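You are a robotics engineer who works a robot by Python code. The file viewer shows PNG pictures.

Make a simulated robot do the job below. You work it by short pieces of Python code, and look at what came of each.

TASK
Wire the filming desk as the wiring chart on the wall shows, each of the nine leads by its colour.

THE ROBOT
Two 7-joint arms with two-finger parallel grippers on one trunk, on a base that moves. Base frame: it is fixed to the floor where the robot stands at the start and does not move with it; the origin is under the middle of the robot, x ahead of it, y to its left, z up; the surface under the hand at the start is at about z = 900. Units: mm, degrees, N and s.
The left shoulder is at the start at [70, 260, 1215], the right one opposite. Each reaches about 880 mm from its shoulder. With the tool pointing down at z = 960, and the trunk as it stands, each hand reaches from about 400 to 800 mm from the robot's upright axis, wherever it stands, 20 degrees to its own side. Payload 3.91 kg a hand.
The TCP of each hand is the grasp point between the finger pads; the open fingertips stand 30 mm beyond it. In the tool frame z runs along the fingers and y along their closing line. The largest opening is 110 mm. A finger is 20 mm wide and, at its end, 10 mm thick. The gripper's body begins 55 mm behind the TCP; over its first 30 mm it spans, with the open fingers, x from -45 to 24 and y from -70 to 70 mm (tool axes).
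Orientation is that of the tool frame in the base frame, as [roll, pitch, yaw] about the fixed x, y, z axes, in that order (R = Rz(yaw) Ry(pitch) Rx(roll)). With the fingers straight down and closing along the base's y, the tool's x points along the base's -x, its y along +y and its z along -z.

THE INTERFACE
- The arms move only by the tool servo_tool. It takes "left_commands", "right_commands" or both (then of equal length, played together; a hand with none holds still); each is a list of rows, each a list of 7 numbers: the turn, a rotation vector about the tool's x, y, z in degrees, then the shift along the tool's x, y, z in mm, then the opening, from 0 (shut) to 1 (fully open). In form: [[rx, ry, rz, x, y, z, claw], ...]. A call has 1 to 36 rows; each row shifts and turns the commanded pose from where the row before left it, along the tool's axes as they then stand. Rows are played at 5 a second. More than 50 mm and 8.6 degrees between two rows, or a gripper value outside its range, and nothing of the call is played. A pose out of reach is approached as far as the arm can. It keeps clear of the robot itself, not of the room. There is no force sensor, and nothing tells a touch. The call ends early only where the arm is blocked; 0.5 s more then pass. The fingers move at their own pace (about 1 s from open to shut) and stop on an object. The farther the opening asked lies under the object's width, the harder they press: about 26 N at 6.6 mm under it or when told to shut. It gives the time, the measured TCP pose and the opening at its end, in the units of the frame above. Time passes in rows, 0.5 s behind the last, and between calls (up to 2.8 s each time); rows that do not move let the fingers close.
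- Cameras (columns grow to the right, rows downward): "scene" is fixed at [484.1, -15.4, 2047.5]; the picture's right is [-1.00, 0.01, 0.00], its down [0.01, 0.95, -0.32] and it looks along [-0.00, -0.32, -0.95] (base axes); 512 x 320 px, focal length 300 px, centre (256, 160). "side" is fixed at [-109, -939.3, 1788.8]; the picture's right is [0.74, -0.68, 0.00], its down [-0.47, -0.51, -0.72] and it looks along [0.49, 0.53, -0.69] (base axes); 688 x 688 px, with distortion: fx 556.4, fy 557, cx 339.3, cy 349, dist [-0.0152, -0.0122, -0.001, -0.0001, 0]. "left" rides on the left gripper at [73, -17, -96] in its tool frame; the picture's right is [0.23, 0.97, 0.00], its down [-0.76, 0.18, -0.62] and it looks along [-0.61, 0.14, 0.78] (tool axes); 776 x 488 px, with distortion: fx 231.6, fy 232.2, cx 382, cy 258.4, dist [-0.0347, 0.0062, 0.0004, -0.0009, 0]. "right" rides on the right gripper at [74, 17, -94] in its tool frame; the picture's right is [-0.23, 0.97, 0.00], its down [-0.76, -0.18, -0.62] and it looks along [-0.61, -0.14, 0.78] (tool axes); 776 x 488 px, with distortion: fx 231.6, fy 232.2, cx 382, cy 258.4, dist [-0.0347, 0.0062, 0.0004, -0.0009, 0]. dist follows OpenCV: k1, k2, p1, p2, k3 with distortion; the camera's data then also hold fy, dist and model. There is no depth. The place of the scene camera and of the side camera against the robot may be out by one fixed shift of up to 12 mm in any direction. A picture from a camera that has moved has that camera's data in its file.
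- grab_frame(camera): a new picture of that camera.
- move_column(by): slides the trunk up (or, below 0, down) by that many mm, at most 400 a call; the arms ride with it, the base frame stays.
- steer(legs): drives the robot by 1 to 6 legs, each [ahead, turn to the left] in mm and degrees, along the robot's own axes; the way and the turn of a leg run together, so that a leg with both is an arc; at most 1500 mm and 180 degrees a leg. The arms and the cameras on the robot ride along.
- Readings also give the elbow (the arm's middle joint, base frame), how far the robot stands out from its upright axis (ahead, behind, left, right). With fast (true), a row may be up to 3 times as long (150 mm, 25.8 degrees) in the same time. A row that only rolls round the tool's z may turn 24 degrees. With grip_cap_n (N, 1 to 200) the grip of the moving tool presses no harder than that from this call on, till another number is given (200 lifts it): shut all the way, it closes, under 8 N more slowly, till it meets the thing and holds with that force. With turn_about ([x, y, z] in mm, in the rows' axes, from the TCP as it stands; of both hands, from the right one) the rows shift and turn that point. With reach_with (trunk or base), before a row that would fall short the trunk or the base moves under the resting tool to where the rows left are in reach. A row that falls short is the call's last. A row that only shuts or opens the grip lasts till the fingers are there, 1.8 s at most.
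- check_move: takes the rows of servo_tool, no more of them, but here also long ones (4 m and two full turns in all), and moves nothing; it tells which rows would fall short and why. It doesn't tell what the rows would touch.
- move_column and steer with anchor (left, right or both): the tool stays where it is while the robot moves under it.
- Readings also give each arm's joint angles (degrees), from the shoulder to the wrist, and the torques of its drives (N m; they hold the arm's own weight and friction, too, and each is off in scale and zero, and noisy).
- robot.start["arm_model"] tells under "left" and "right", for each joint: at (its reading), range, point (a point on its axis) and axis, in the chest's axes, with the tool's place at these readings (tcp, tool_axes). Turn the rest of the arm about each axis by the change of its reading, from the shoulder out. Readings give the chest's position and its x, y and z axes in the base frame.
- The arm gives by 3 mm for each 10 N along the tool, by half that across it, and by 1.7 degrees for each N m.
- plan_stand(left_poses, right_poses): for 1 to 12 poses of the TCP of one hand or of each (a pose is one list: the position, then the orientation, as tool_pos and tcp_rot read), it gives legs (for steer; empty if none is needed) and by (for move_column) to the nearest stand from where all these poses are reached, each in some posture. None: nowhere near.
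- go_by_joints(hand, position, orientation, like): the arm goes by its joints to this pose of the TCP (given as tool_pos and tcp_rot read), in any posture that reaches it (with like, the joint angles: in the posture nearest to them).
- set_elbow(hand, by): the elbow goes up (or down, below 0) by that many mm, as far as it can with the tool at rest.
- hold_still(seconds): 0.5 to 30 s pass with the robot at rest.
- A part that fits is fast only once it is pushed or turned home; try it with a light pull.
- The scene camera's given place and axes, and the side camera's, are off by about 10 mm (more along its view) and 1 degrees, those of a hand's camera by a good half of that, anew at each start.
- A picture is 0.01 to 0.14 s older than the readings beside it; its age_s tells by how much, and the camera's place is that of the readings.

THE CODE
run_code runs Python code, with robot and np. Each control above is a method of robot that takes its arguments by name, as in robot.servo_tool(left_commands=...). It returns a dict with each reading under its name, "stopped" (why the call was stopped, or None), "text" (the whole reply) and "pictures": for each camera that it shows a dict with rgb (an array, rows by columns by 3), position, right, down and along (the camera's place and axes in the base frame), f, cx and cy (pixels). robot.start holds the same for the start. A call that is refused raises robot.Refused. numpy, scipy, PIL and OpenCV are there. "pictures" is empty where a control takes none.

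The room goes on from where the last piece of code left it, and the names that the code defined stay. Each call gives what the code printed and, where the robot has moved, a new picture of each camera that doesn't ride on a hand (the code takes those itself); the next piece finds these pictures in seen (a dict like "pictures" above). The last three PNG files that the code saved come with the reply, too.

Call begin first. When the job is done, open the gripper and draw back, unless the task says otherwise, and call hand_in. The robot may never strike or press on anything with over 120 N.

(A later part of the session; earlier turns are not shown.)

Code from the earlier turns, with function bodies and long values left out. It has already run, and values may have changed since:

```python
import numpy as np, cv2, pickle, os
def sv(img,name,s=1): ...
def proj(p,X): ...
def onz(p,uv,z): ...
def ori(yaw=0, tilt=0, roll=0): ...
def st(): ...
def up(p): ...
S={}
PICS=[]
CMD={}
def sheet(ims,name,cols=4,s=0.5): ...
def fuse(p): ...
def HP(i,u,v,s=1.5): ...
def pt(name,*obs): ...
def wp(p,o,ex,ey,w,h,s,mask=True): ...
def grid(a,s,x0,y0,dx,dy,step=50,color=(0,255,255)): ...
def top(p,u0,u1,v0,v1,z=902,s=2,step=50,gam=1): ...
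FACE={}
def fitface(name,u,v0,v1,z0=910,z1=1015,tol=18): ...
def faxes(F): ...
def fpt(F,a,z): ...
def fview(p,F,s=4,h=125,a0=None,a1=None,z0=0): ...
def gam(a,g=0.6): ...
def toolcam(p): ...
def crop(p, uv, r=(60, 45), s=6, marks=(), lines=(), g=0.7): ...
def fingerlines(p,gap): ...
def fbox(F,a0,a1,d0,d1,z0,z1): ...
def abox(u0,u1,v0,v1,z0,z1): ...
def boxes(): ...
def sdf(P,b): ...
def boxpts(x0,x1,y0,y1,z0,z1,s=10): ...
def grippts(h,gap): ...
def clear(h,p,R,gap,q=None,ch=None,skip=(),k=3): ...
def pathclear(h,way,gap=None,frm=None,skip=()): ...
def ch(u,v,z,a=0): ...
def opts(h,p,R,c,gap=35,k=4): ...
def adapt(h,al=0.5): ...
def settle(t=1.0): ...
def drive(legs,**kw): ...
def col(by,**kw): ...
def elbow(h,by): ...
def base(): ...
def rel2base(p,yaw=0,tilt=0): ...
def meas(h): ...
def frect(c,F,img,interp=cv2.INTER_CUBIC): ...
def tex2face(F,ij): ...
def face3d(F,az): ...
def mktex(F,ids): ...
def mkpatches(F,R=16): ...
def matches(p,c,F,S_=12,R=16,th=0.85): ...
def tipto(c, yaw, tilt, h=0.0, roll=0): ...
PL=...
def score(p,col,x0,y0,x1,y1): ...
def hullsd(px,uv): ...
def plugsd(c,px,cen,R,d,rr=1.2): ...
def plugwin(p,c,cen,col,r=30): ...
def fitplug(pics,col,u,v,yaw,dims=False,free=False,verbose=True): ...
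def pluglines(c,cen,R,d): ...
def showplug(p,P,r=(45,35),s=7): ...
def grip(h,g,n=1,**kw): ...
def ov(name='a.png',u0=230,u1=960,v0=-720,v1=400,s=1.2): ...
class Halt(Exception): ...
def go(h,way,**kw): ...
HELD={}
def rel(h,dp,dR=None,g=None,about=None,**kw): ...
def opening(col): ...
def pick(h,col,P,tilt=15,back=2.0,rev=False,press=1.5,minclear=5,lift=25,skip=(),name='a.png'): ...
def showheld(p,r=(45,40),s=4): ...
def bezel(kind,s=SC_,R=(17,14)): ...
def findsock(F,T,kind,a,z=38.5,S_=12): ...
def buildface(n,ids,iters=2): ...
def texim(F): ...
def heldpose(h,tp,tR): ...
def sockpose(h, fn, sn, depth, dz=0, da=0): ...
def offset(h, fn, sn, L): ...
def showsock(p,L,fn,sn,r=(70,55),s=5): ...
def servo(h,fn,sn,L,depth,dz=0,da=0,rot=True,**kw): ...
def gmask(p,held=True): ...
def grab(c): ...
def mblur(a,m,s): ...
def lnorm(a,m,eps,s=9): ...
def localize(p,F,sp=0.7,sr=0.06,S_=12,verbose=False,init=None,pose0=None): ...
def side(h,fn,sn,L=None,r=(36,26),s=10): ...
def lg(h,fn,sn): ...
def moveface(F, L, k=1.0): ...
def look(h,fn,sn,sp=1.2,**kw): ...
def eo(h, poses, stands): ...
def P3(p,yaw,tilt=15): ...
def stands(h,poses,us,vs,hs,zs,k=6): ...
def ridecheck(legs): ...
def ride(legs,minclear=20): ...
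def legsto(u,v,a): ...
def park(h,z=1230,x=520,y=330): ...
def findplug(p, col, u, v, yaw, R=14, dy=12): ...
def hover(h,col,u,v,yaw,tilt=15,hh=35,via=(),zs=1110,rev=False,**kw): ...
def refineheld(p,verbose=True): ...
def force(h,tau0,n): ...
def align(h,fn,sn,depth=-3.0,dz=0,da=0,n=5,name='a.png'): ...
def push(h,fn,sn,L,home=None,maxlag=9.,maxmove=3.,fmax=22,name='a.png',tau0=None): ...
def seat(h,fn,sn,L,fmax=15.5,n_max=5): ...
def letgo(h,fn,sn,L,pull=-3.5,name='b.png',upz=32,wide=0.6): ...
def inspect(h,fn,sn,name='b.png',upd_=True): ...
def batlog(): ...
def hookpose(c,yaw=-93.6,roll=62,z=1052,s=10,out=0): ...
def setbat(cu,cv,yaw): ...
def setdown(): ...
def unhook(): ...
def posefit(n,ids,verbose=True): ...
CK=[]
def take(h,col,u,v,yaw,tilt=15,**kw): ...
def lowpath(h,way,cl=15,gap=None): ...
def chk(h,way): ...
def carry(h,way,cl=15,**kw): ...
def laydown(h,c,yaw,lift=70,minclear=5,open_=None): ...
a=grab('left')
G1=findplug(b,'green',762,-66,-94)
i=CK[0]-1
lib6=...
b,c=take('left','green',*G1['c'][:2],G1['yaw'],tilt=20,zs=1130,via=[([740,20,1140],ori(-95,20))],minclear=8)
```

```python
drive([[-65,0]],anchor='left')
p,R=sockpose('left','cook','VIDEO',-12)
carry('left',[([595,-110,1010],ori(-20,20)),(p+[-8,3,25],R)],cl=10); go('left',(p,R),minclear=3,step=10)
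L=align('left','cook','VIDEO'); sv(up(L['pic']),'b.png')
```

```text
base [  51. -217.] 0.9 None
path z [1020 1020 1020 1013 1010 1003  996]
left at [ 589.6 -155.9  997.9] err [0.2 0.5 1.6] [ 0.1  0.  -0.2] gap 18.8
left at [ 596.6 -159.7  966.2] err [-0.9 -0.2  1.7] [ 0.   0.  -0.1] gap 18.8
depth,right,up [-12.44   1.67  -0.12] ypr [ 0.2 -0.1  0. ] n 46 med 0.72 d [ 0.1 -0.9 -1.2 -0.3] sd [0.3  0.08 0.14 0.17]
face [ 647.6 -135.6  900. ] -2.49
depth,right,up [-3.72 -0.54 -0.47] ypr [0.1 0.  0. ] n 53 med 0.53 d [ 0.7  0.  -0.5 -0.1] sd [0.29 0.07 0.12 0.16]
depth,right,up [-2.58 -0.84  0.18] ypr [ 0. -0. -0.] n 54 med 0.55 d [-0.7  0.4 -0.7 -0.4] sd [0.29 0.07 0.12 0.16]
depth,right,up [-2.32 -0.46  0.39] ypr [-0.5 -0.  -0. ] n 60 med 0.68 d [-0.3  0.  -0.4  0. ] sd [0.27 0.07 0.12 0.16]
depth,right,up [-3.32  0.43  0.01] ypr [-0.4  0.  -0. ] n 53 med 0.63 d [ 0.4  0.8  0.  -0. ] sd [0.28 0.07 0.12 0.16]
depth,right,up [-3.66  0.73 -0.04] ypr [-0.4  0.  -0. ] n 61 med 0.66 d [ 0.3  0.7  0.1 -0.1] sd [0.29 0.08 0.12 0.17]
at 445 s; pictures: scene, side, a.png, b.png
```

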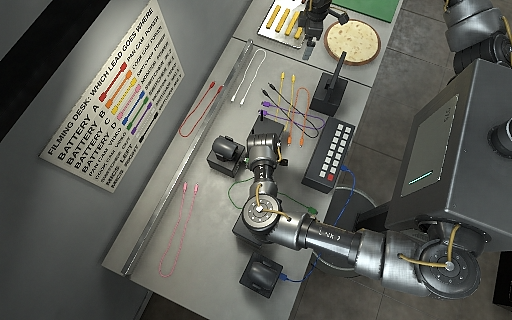

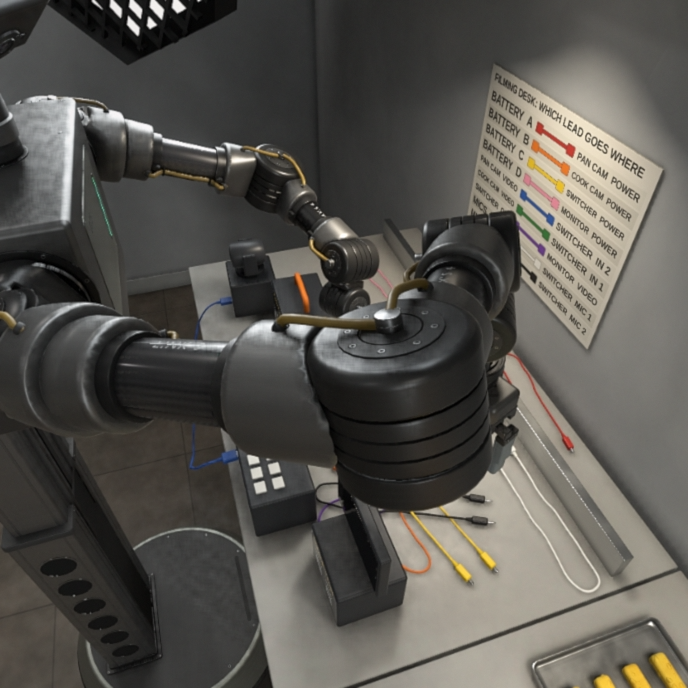

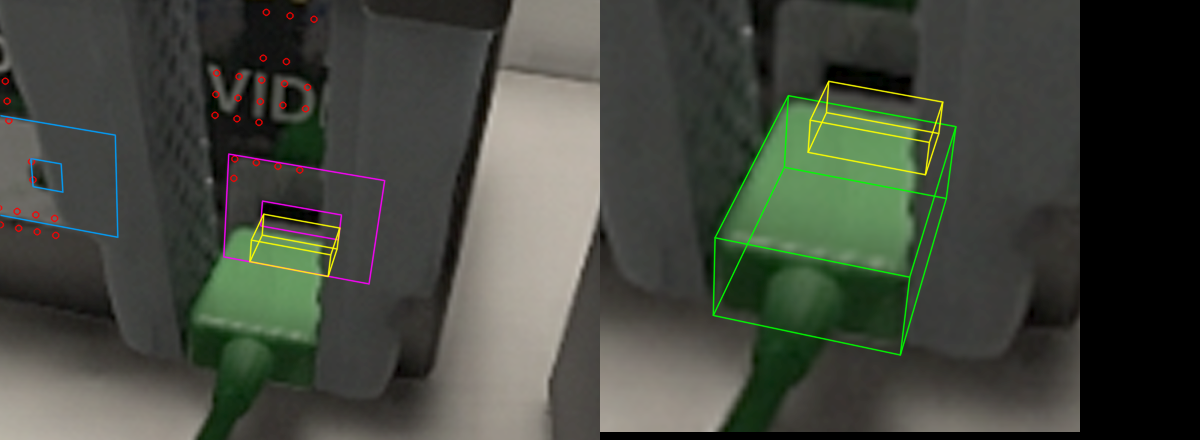

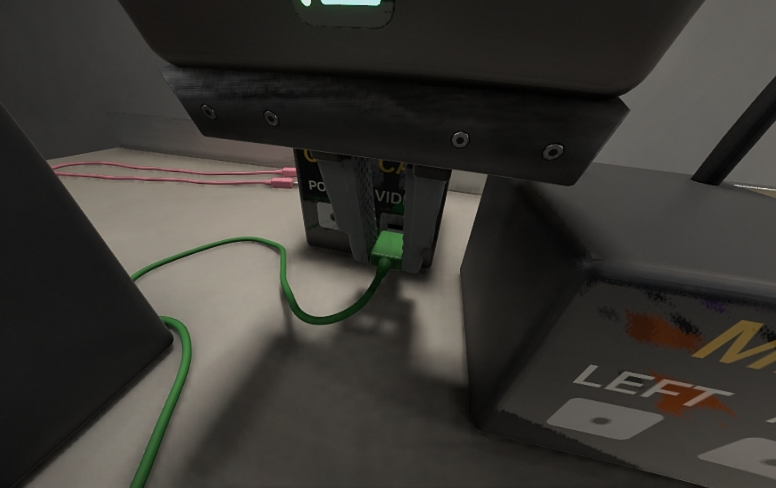

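```python
def push(h,fn,sn,L,fhome=11.,fmax=20,maxmove=3.,name='a.png',tau0=None,dz=0,da=0):
    F=FACE[fn]; n,r=faxes(F); H=HELD[h]; pin=H['d']['pin']
    tau0=np.array(S[h+'_joint torques']) if tau0 is None else tau0; why='steps'; last=L['o'][0]; x0=L['x'][:3].copy(); log=[]; f=0
    for k in range(24):
        o=L['o']-[0,da,dz]; off=np.hypot(o[1],o[2]); stp=2.0 if o[0]<pin-2.2 else 1.3
        if o[0]<-0.3: stp=(1.5 if off<0.45 else (0.6 if o[0]<-1.5 or k>5 else 0))
        cor=np.zeros(3) if o[0]>0.8 or f>5 else -0.7*(r*o[1]+np.array([0,0,o[2]]))
        rel(h,n*stp+cor); f=force(h,tau0,n); a=grab(h); L=localize(a,F,2.5,sy=1.5); L['o'],an=offset(h,fn,sn,L); L['pic']=a; slid=-(L['x'][:3]-x0)@n
        log.append('%.0fN %.1f(%.1f,%.1f)%s'%(f,*L['o'],' s%.1f'%slid if slid>1.8 else ''))
        if L['n']<12: why='lost'; break
        still=L['o'][0]-last<0.25
        if L['o'][0]>=pin-2.2 and still and (f>fhome or slid>2.2): why='home'; break
        if f>fmax: why='force'; break
        if slid>maxmove+1 and still: why='device slides'; break
        last=L['o'][0]
    print(' | '.join(log)); print('END',why,'ypr',np.round(an,1),'n',L['n']); L['tau0']=tau0; L['why']=why
    sheet([showsock(L['pic'],L,fn,sn,(60,45),4),showheld(L['pic'],(36,30),6)],name,2,1)
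    return L
L=push('left','cook','VIDEO',L)
if L['why']=='home': letgo('left','cook','VIDEO',L,wide=0.4)
```

```text
-0N -2.3(0.2,-0.2) | 0N -1.5(-0.1,0.0) | 1N -0.2(-0.1,0.2) | 4N 1.0(0.8,0.1) | 5N 1.9(0.6,0.2) | 8N 3.0(0.3,0.2) | 10N 4.2(0.1,0.1) | 10N 5.0(0.2,0.2) | 8N 7.1(0.1,0.2) s2.1 | 9N 8.4(0.0,0.1) | 9N 8.7(0.0,0.1) | 12N 8.9(-0.0,0.0)
END home ypr [-1.6  0.7 -0.1] n 78
pull F -3.7 depth,right,up [8.82 0.03 0.22] ypr [-1.6 -0.3 -0.2] n 78 med 0.78 d [-1.4  1.5 -0.5  1.2] sd [0.28 0.07 0.11 0.18]
loc n 132 med 0.58 d [-0.79  1.91 -0.04] [-0.02 -0.02 -0.    1.12] sd [0.18 0.05 0.12 0.12]
face [ 647.9 -137.5  900. ] -1.38
at 456 s; pictures: scene, side, a.png, b.png
```

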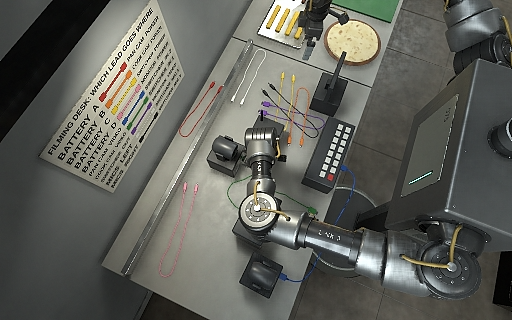

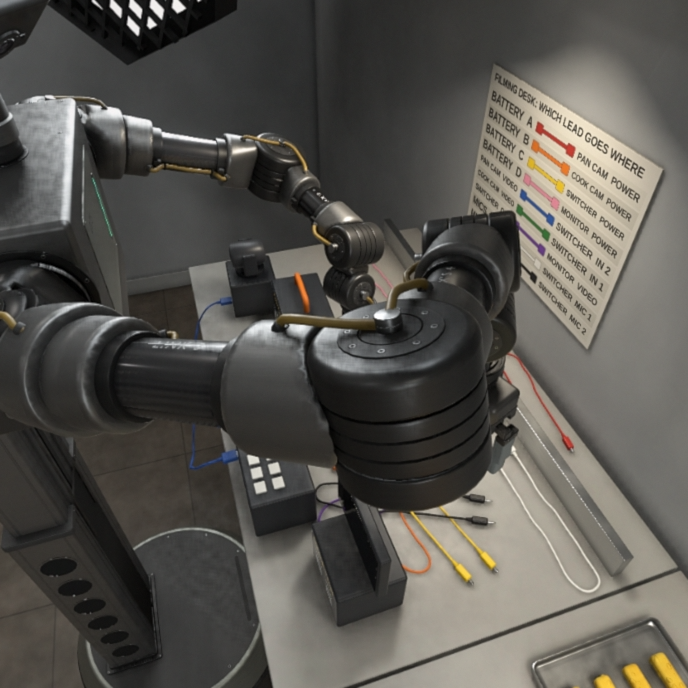

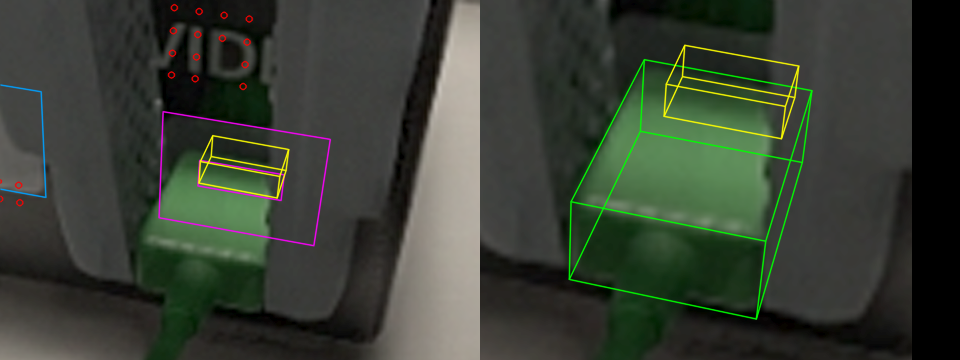

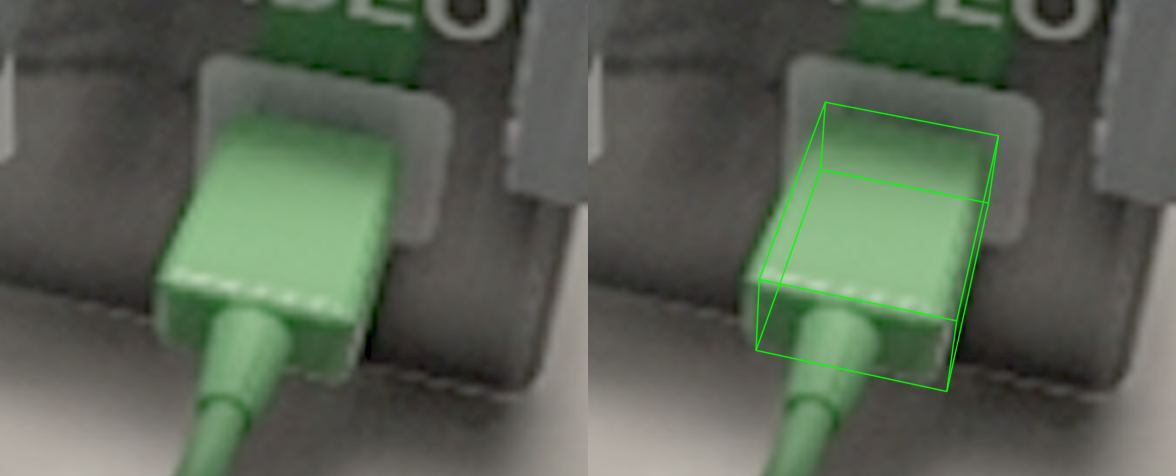

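```python
go('left',[([590,-150,1130],ori(-10,15),1.0),park('left',y=260)],minclear=3)
ride(legsto(-290,-400,0))
for t in (0,5,10): print(t,clear('left',*tipto((324,-87),-184,t),31))
stands('left',[P3(tipto((324,-87),-184,5)[0],-184,5),P3([262,-238,965],0,5),P3([230,-238,990],0,5)],[-330,-290,-250,-200],[-400],[0,-10],[1426],6)
go('left',[([320,-85,1130],ori(-90,5)),([325,-87,1060],ori(-180,5))]); a=grab('left'); G2=findplug(a,'green',322,-87,-184); sv(up(a),'a.png')
```

```text
NOT MOVED, clearance [(-9, 'mic', 'finger'), (46, 'cookhead', 'finger')]
Traceback (most recent call last):
  File "code92", line 2, in <module>
    go('left',[([590,-150,1130],ori(-10,15),1.0),park('left',y=260)],minclear=3)
    ~~^^^^^^^^^^^^^^^^^^^^^^^^^^^^^^^^^^^^^^^^^^^^^^^^^^^^^^^^^^^^^^^^^^^^^^^^^^
  File "code49", line 5, in go
    if not _go(h,way,**kw): raise Halt('move not made or stopped')
                            ^^^^^^^^^^^^^^^^^^^^^^^^^^^^^^^^^^^^^^
Halt: move not made or stopped
at 456 s; pictures: none, as the robot has not moved
```

```python
go('left',[([590,-150,1130],ori(-10,15)),park('left',y=260)+(1.0,)],minclear=3)
ride(legsto(-290,-400,0))
for t in (0,5,10): print(t,clear('left',*tipto((324,-87),-184,t),31))
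stands('left',[P3(tipto((324,-87),-184,5)[0],-184,5),P3([262,-238,965],0,5),P3([230,-238,990],0,5)],[-330,-290,-250,-200],[-400],[0,-10],[1426],6)
go('left',[([300,-85,1130],ori(-90,5)),([310,-87,1060],ori(-180,5))]); a=grab('left'); G2=findplug(a,'green',322,-87,-184); sv(up(a),'a.png')
```

```text
left at [ 564.4   52.2 1229.2] err [-2.2  0.8 -0.8] [ 0.2 -0.4 -0.1] gap 109.8
base [-287. -396.] -0.2 None
0 [(13, 'sw', 'body'), (25, 'bat', 'camera'), (29, 'keys', 'body')]
5 [(12, 'sw', 'body'), (15, 'bat', 'camera'), (28, 'keys', 'body')]
10 [(8, 'bat', 'camera'), (12, 'sw', 'body'), (28, 'keys', 'body')]
(-330, -400, -10, 1426) [25. 21. 14.] [  78   33 -106   92  -66  -16  158]
(-290, -400, 0, 1426) [24. 20. 13.] [  78   21 -107   90  -67  -15  159]
(-290, -400, -10, 1426) [25. 16.  8.] [  75   35 -102  101  -70  -21  164]
(-250, -400, 0, 1426) [24. 15.  7.] [  75   23 -104   99  -71  -21  165]
(-250, -400, -10, 1426) [26. 10.  2.] [ 68  37 -94 109 -78 -27 170]
(-330, -400, 0, 1426) [-1. 21. 19.] [  74    6 -146   23  -38   48  -44]
left at [ 309.5  -88.9 1058.3] err [-0.5 -1.9 -1.7] [-0.  -0.1 -0.3] gap 109.8
green plug [ 324.07  -87.6  -187.79] rms 0.21 n 635
at 471 s; pictures: scene, side, a.png
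```

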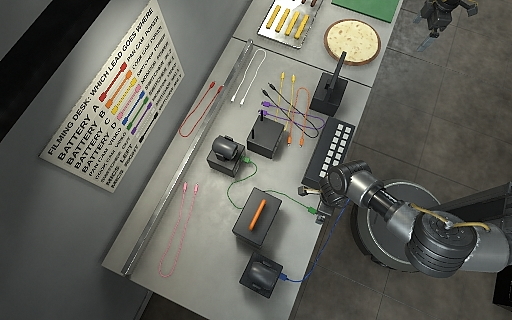

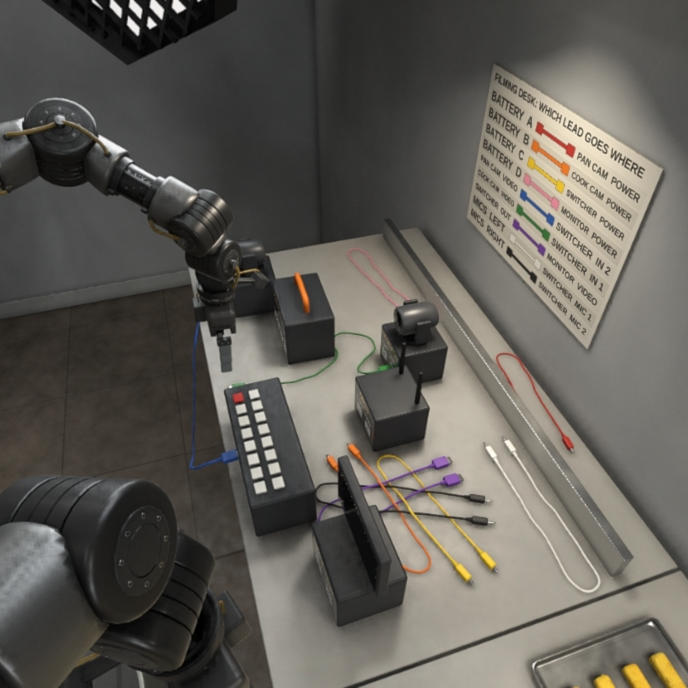

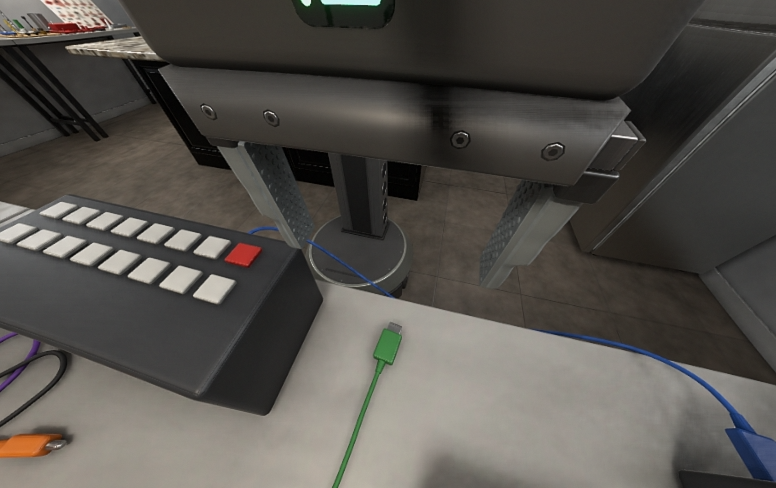

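```python
grip('left',opening('green'))
b,c=take('left','green',*G2['c'][:2],G2['yaw'],tilt=7,zs=1050,minclear=7); sv(showheld(c,(36,30),6),'c.png')
p,R=sockpose('left','sw','IN1',-12)
go('left',[([310,-80,985],ori(-185,7)),([225,-100,985],ori(-165,7)),([200,-170,985],ori(-100,7)),([215,-225,982],ori(-30,7)),(p+[-10,0,12],R),(p,R)],step=20,minclear=8)
L=align('left','sw','IN1',name='b.png')
```

```text
left at [326.2 -86.2 966.8] err [-1.   1.8  0.8] [-0.  -0.1 -0.1] gap 30.1
green plug [ 324.15  -86.27 -187.57] rms 0.22 n 765
green plug [ 324.16  -86.26 -187.58] rms 0.21 n 764
green plug [ 324.39  -86.61 -186.83] rms 0.23 n 790
gap 19.1 TCP z 930.8 expected 931.0 pitch 6.89
in grip: along,left [0.16 0.34] rms 0.24 388
left at [ 253.5 -239.6  961.3] err [ 0.9 -1.4 -2.6] [-0.  -0.3  0.3] gap 19.3
depth,right,up [-12.54   2.23  -1.47] ypr [ 0.2 -0.3  0. ] n 374 med 0.88 d [-0.6 -1.   0.7  0. ] sd [0.13 0.06 0.11 0.08]
face [ 292.7 -291.5  900. ] -0.28
depth,right,up [-3.91 -2.08  0.12] ypr [ 0.2  0.2 -0.2] n 425 med 0.96 d [-1.1 -0.2 -0.3 -0.1] sd [0.11 0.06 0.1  0.07]
depth,right,up [-2.29  0.07  0.32] ypr [-0.2  0.4  0.2] n 425 med 0.89 d [-0.7  0.7 -0.  -0.3] sd [0.08 0.05 0.08 0.07]
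depth,right,up [-2.05  0.45  0.15] ypr [-0.4  0.4  0.3] n 426 med 0.91 d [-0.3  0.4 -0.2 -0.1] sd [0.08 0.05 0.08 0.07]
depth,right,up [-4.    0.45 -0.2 ] ypr [-0.4  0.4  0.3] n 426 med 0.9 d [-0.3 -0.5 -0.5 -0. ] sd [0.08 0.05 0.08 0.07]
depth,right,up [-2.98  0.42 -0.09] ypr [-0.4  0.4  0.3] n 426 med 0.92 d [ 0.  -1.1 -0.9 -0. ] sd [0.08 0.05 0.08 0.07]
at 490 s; pictures: scene, side, a.png, c.png, b.png
```

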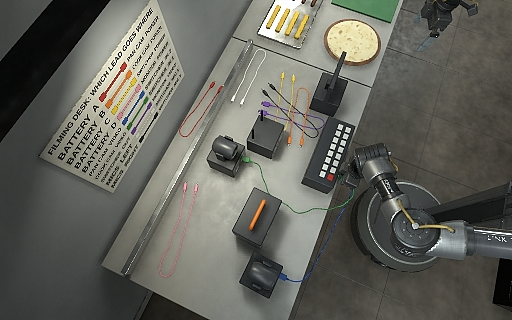

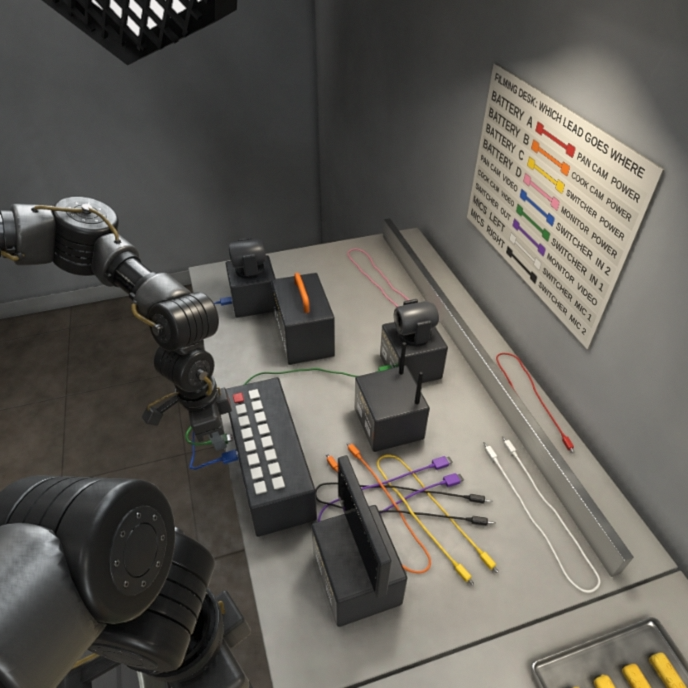

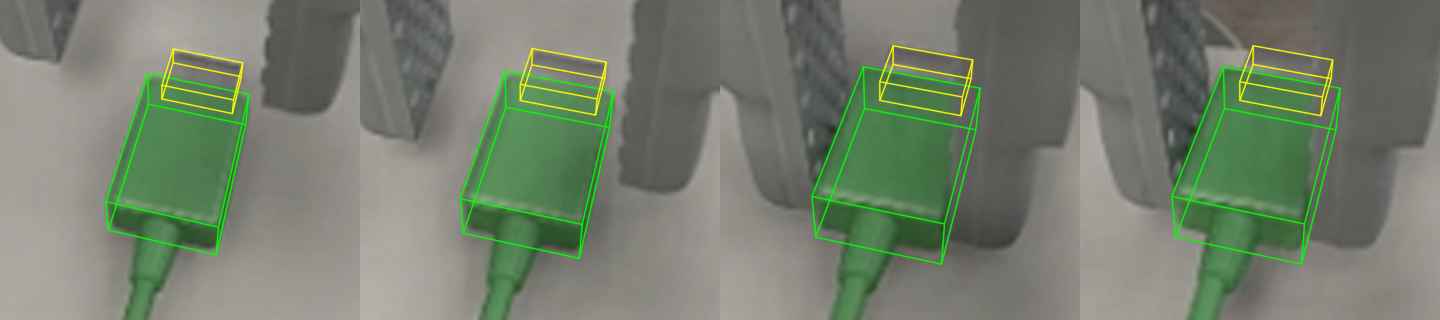

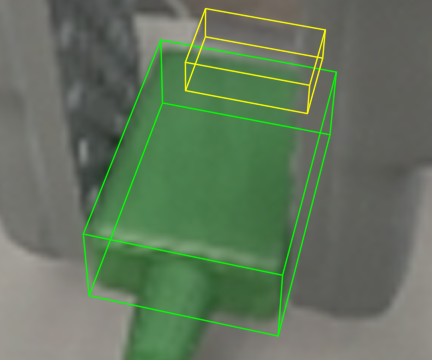

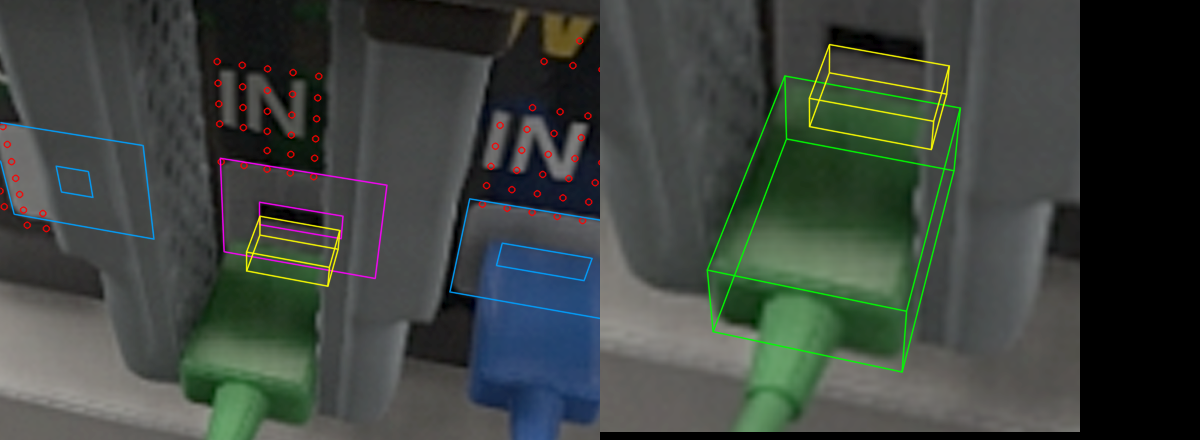

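```python
def align(h,fn,sn,depth=-3.5,dz=0,da=0,n=4,name='a.png'):
    F=FACE[fn]; L=look(h,fn,sn,2.0,sy=1.0,S_=18)
    if L['n']<15: sv(showsock(L['pic'],L,fn,sn,(90,65),4),name); raise Halt('face not found')
    moveface(F,L,0.7)
    for k in range(n):
        if k==0: servo(h,fn,sn,L,depth,dz,da,step=4,rot=True)
        else:
            nn,r=faxes(F); o=L['o']-[depth,da,dz]; rel(h,-0.7*(nn*o[0]*(abs(o[0])>1.2)+r*o[1]+np.array([0,0,o[2]])))
        L=look(h,fn,sn,1.2,sy=0.4)
        if L['n']<15: break
        if abs(L['o'][1]-da)<0.5 and abs(L['o'][2]-dz)<0.5 and abs(L['o'][0]-depth)<1.8: break
    sheet([showsock(L['pic'],L,fn,sn,(60,45),4),showheld(L['pic'],(36,30),6)],name,2,1)
    return L
L=push('left','sw','IN1',L)
if L['why']=='home': letgo('left','sw','IN1',L,wide=0.4)
```

```text
1N -1.7(0.1,0.0) | 2N -0.2(-0.5,-0.1) | 3N 1.0(-0.6,-0.1) | 6N 1.9(-0.4,-0.1) | 7N 3.0(-0.4,-0.0) | 10N 4.0(-0.2,-0.1) | 9N 6.2(-0.3,-0.1) | 9N 8.4(-0.2,-0.1) | 11N 8.6(-0.2,-0.1)
END home ypr [-0.1  0.5  0.3] n 486
pull F -6.2 depth,right,up [ 8.58 -0.22 -0.03] ypr [ 0.1 -0.6  0.2] n 476 med 0.84 d [-0.8 -0.6 -0.2 -0. ] sd [0.07 0.05 0.07 0.07]
loc n 510 med 0.84 d [ 0.16 -0.47 -0.11] [ 0.01 -0.03 -0.    0.06] sd [0.1  0.05 0.1  0.07]
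face [ 292.6 -291.   900. ] -0.21
at 500 s; pictures: scene, side, a.png, b.png
```

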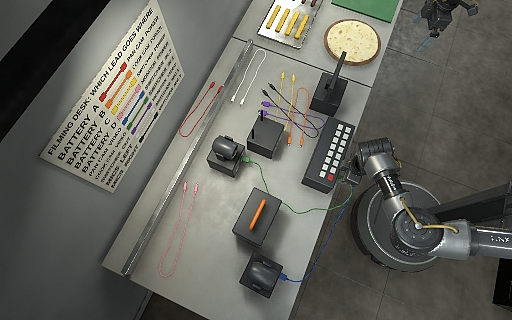

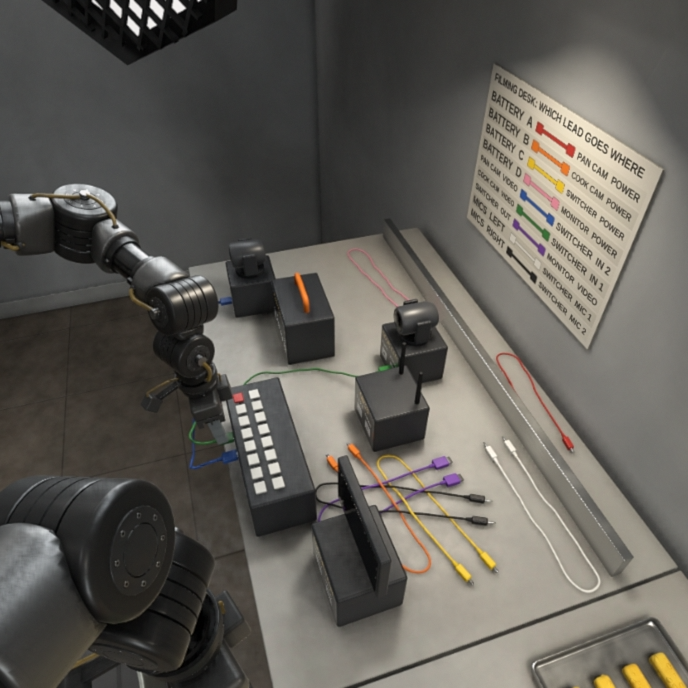

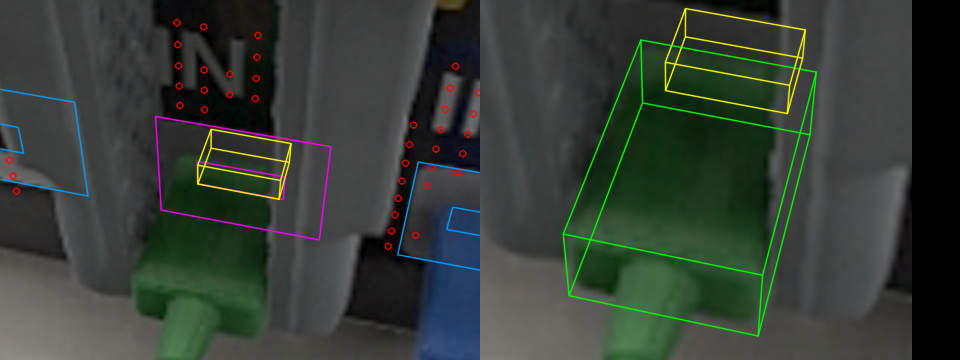

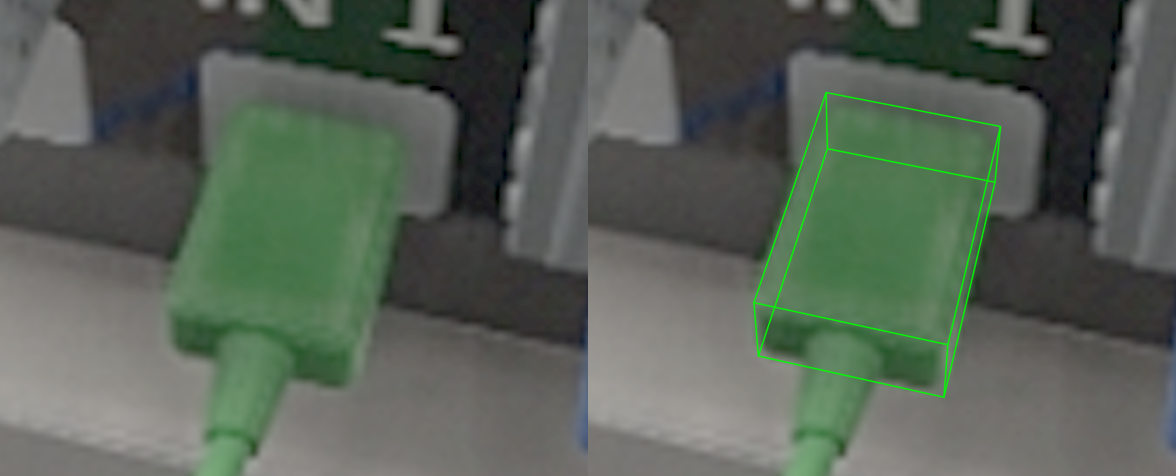

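```python
go('left',[([240,-230,1100],ori(-10,10)),park('left',y=260)+(1.0,)],minclear=3)
ride(legsto(-20,-150,0))
PI=[]
for x in [([560,-440,1100],ori(30,-10),1.0),([585,-440,1010],ori(10,0)),([520,-410,1040],ori(50,5))]:
    try: go('right',x); PI.append(grab('right')['id'])
    except Halt as e: print(e)
st()
sv(top(PI[1],400,720,-640,-290,903,4,50),'a.png'); sv(up(PICS[PI[1]]),'b.png',2)
```

```text
left at [ 236.1 -137.3 1231.9] err [2.6 0.5 1.9] [ 0.1  0.2 -0.1] gap 109.8
base [ -25. -151.] 0.7 None
right at [ 559.7 -438.4 1098.9] err [-0.3  1.6 -1.1] [ 0.  -0.1 -0.1] gap 109.6
right at [ 585.2 -440.9 1008.6] err [ 0.2 -0.9 -1.4] [ 0.2  0.  -0.2] gap 109.6
NOT MOVED, clearance [(-30, 'screen', 'camera')]
move not made or stopped
left [ 489.6  118.7 1230.8] ytr [-18.9   4.8  -0.1] gap 109.8 q [113.8, 36.1, -114.9, 109.1, -70.8, 10.9, 141.8] elb [ 333.  316. 1550.]
right [ 585.2 -440.9 1008.6] ytr [9.8 0.  0.2] gap 109.6 q [85.7, 24.7, -120.4, 65.1, -58.8, 9.4, 125.2] elb [ 401. -539. 1388.]
base [ -25. -151.] 0.7 chest z 1431.8 t 513.6 None
at 514 s; pictures: scene, side, a.png, b.png
```

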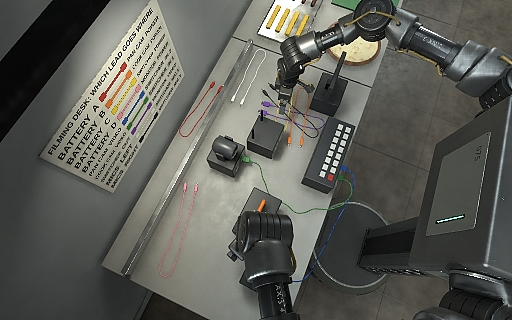

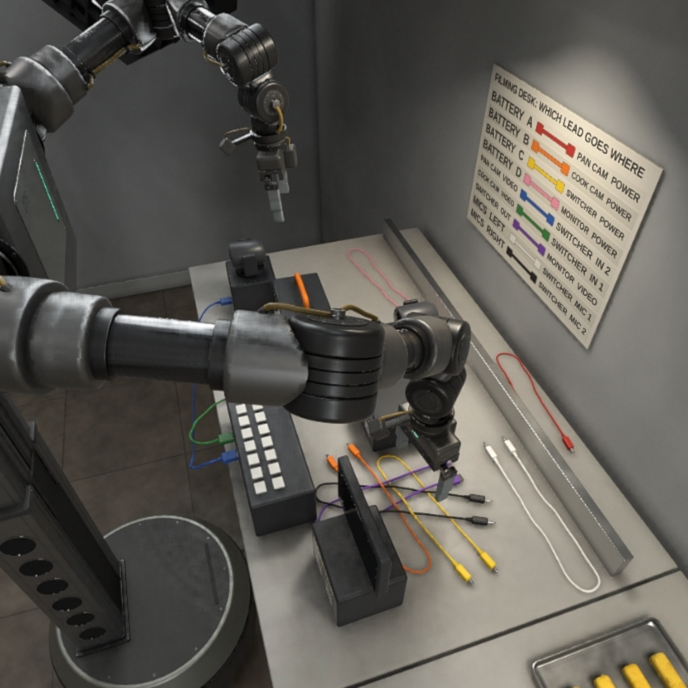

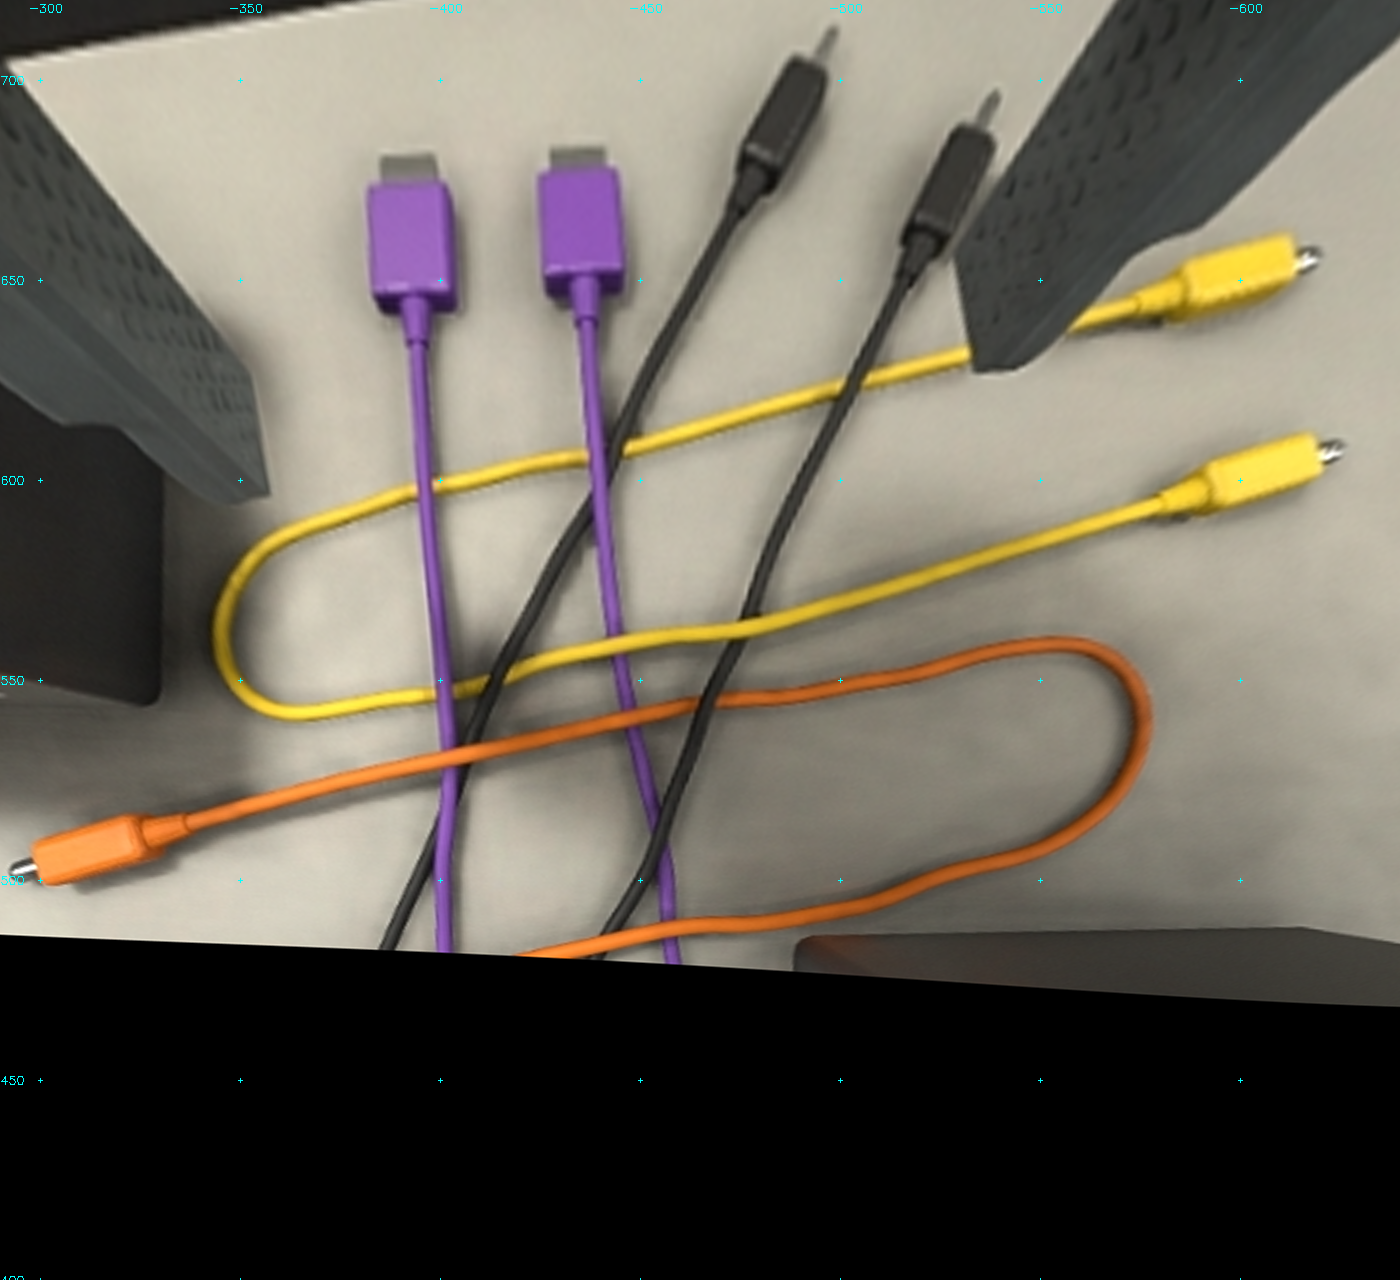

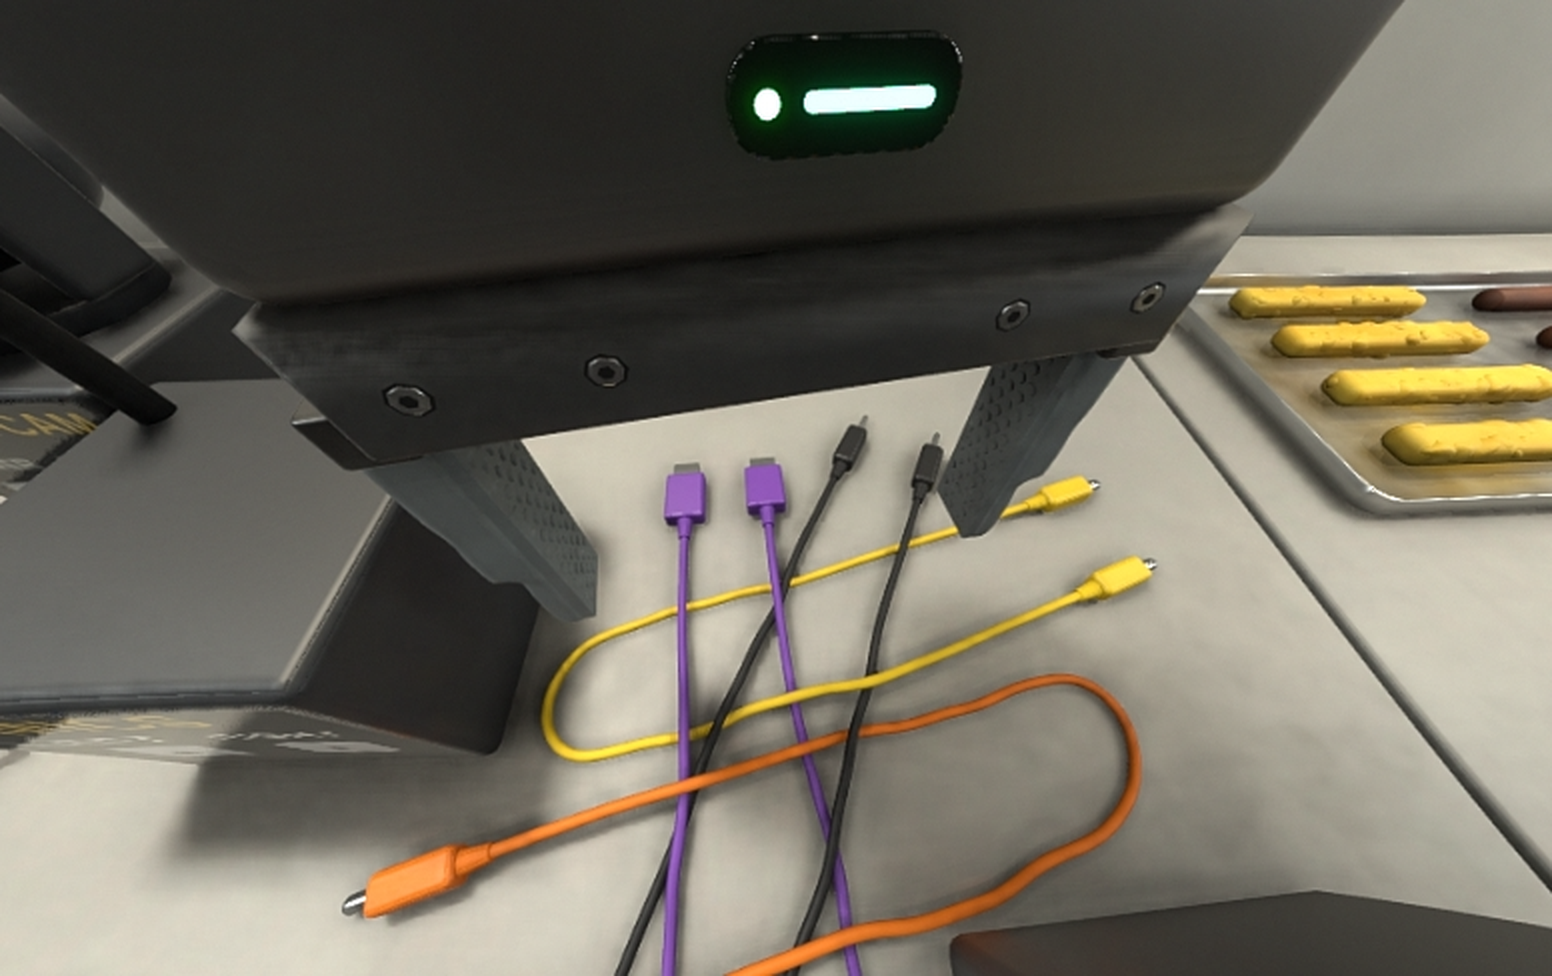

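```python
def cablegrab(h,c,yaw,tilt=5,zs=1100,g=0.16,via=(),press=1.0,minclear=6,skip=()):
    p,R=tipto(c,yaw,tilt,25)
    go(h,list(via)+[([p[0],p[1],zs],R,g),(p,R)],minclear=minclear,skip=skip); a=grab(h); fp=fuse(a)[0]; e=CMD[h][0]-fp
    p,R=tipto(c,yaw,tilt,0); go(h,(p+[e[0]*.5,e[1]*.5,-press],R),step=8,al=0,minclear=min(minclear,4),quiet=True,skip=skip); b=grab(h)
    gap=grip(h,0); c_=grab(h); print('gap',gap)
    return [crop(x,proj(toolcam(x),[0,0,28]),(60,50),3) for x in (a,b,c_)]
print(clear('right',*tipto((540,-577),180,10),18))
ims=cablegrab('right',(540,-577),180,10,via=[([590,-450,1130],ori(30,0),0.16),([600,-520,1150],ori(120,5))],zs=1130)
go('right',[([548,-565,990],None),([555,-520,1060],None)],step=15); ims.append(cv2.resize(up(grab('right')),(477,300))); sheet(ims,'a.png',4,1); st()
```

```text
[(23, 'mon', 'bump'), (56, 'screen', 'bump'), (147, 'sw', 'body')]
right at [ 547.6 -576.4  958.1] err [3.1 0.6 1.8] [-0.1  0.1 -0.1] gap 18.0
gap 3.0
right at [ 553.2 -520.6 1060.6] err [-1.8 -0.6  0.6] [-0.1 -0.1  0. ] gap 3.0
left [ 489.7  119.1 1231.1] ytr [-18.9   4.8  -0.1] gap 109.8 q [114.7, 36.1, -114.7, 109.0, -71.4, 11.8, 141.8] elb [ 336.  315. 1546.]
right [ 553.2 -520.6 1060.6] ytr [-180.     9.9    0.1] gap 3.0 q [90.2, 31.5, -117.5, 62.9, -73.9, 17.7, -57.3] elb [ 384. -580. 1411.]
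base [ -25. -151.] 0.7 chest z 1423.8 t 525.4 None
at 526 s; pictures: scene, side, a.png
```

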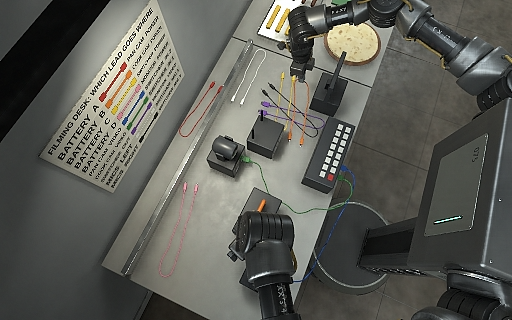

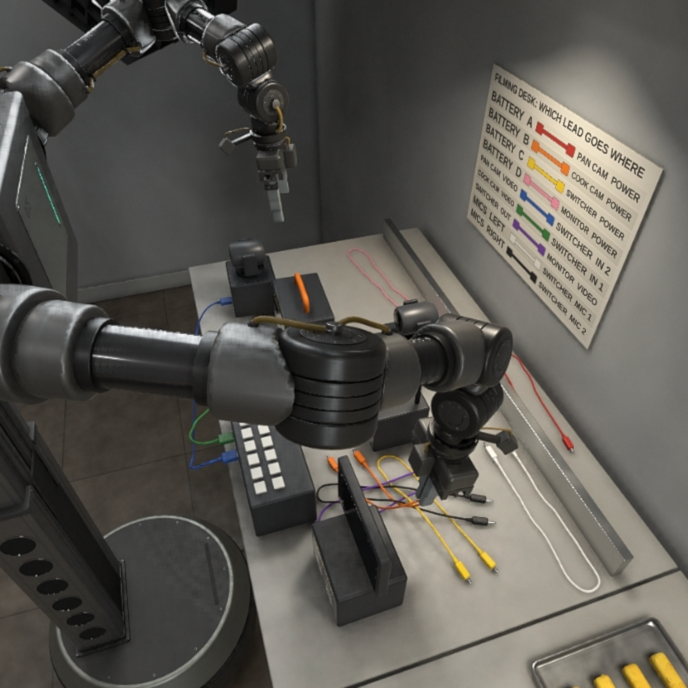

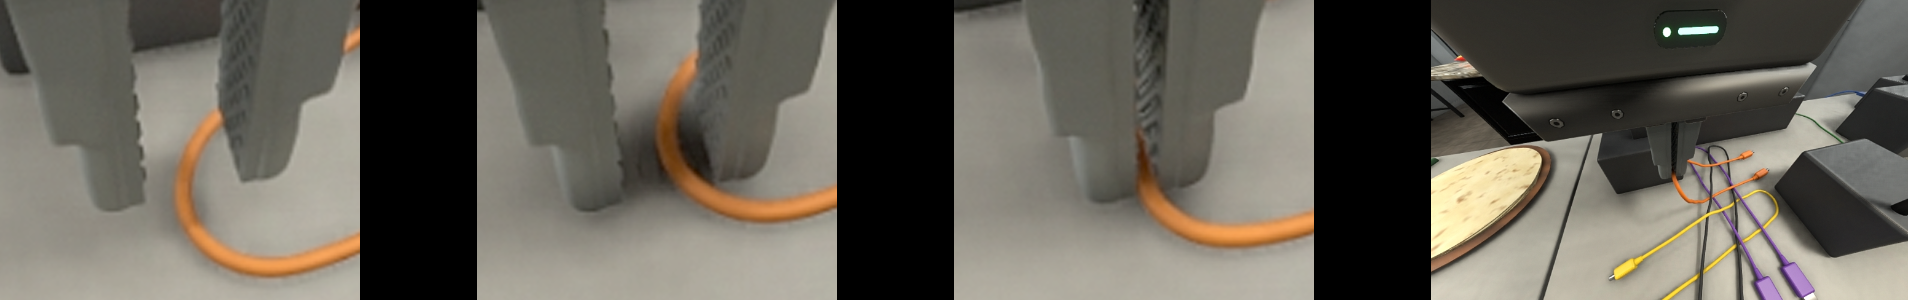

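```python
ims=[]
for x in ([555,-500,1110],[555,-485,1160],[555,-480,1205],[555,-480,1250]):
    go('right',(x,),step=12,quiet=True); a=grab('right'); ims.append(crop(a,(350,170),(130,110),2.8,g=0.8))
sheet(ims,'a.png',2,1)
```

```text
at 533 s; pictures: scene, side, a.png
```

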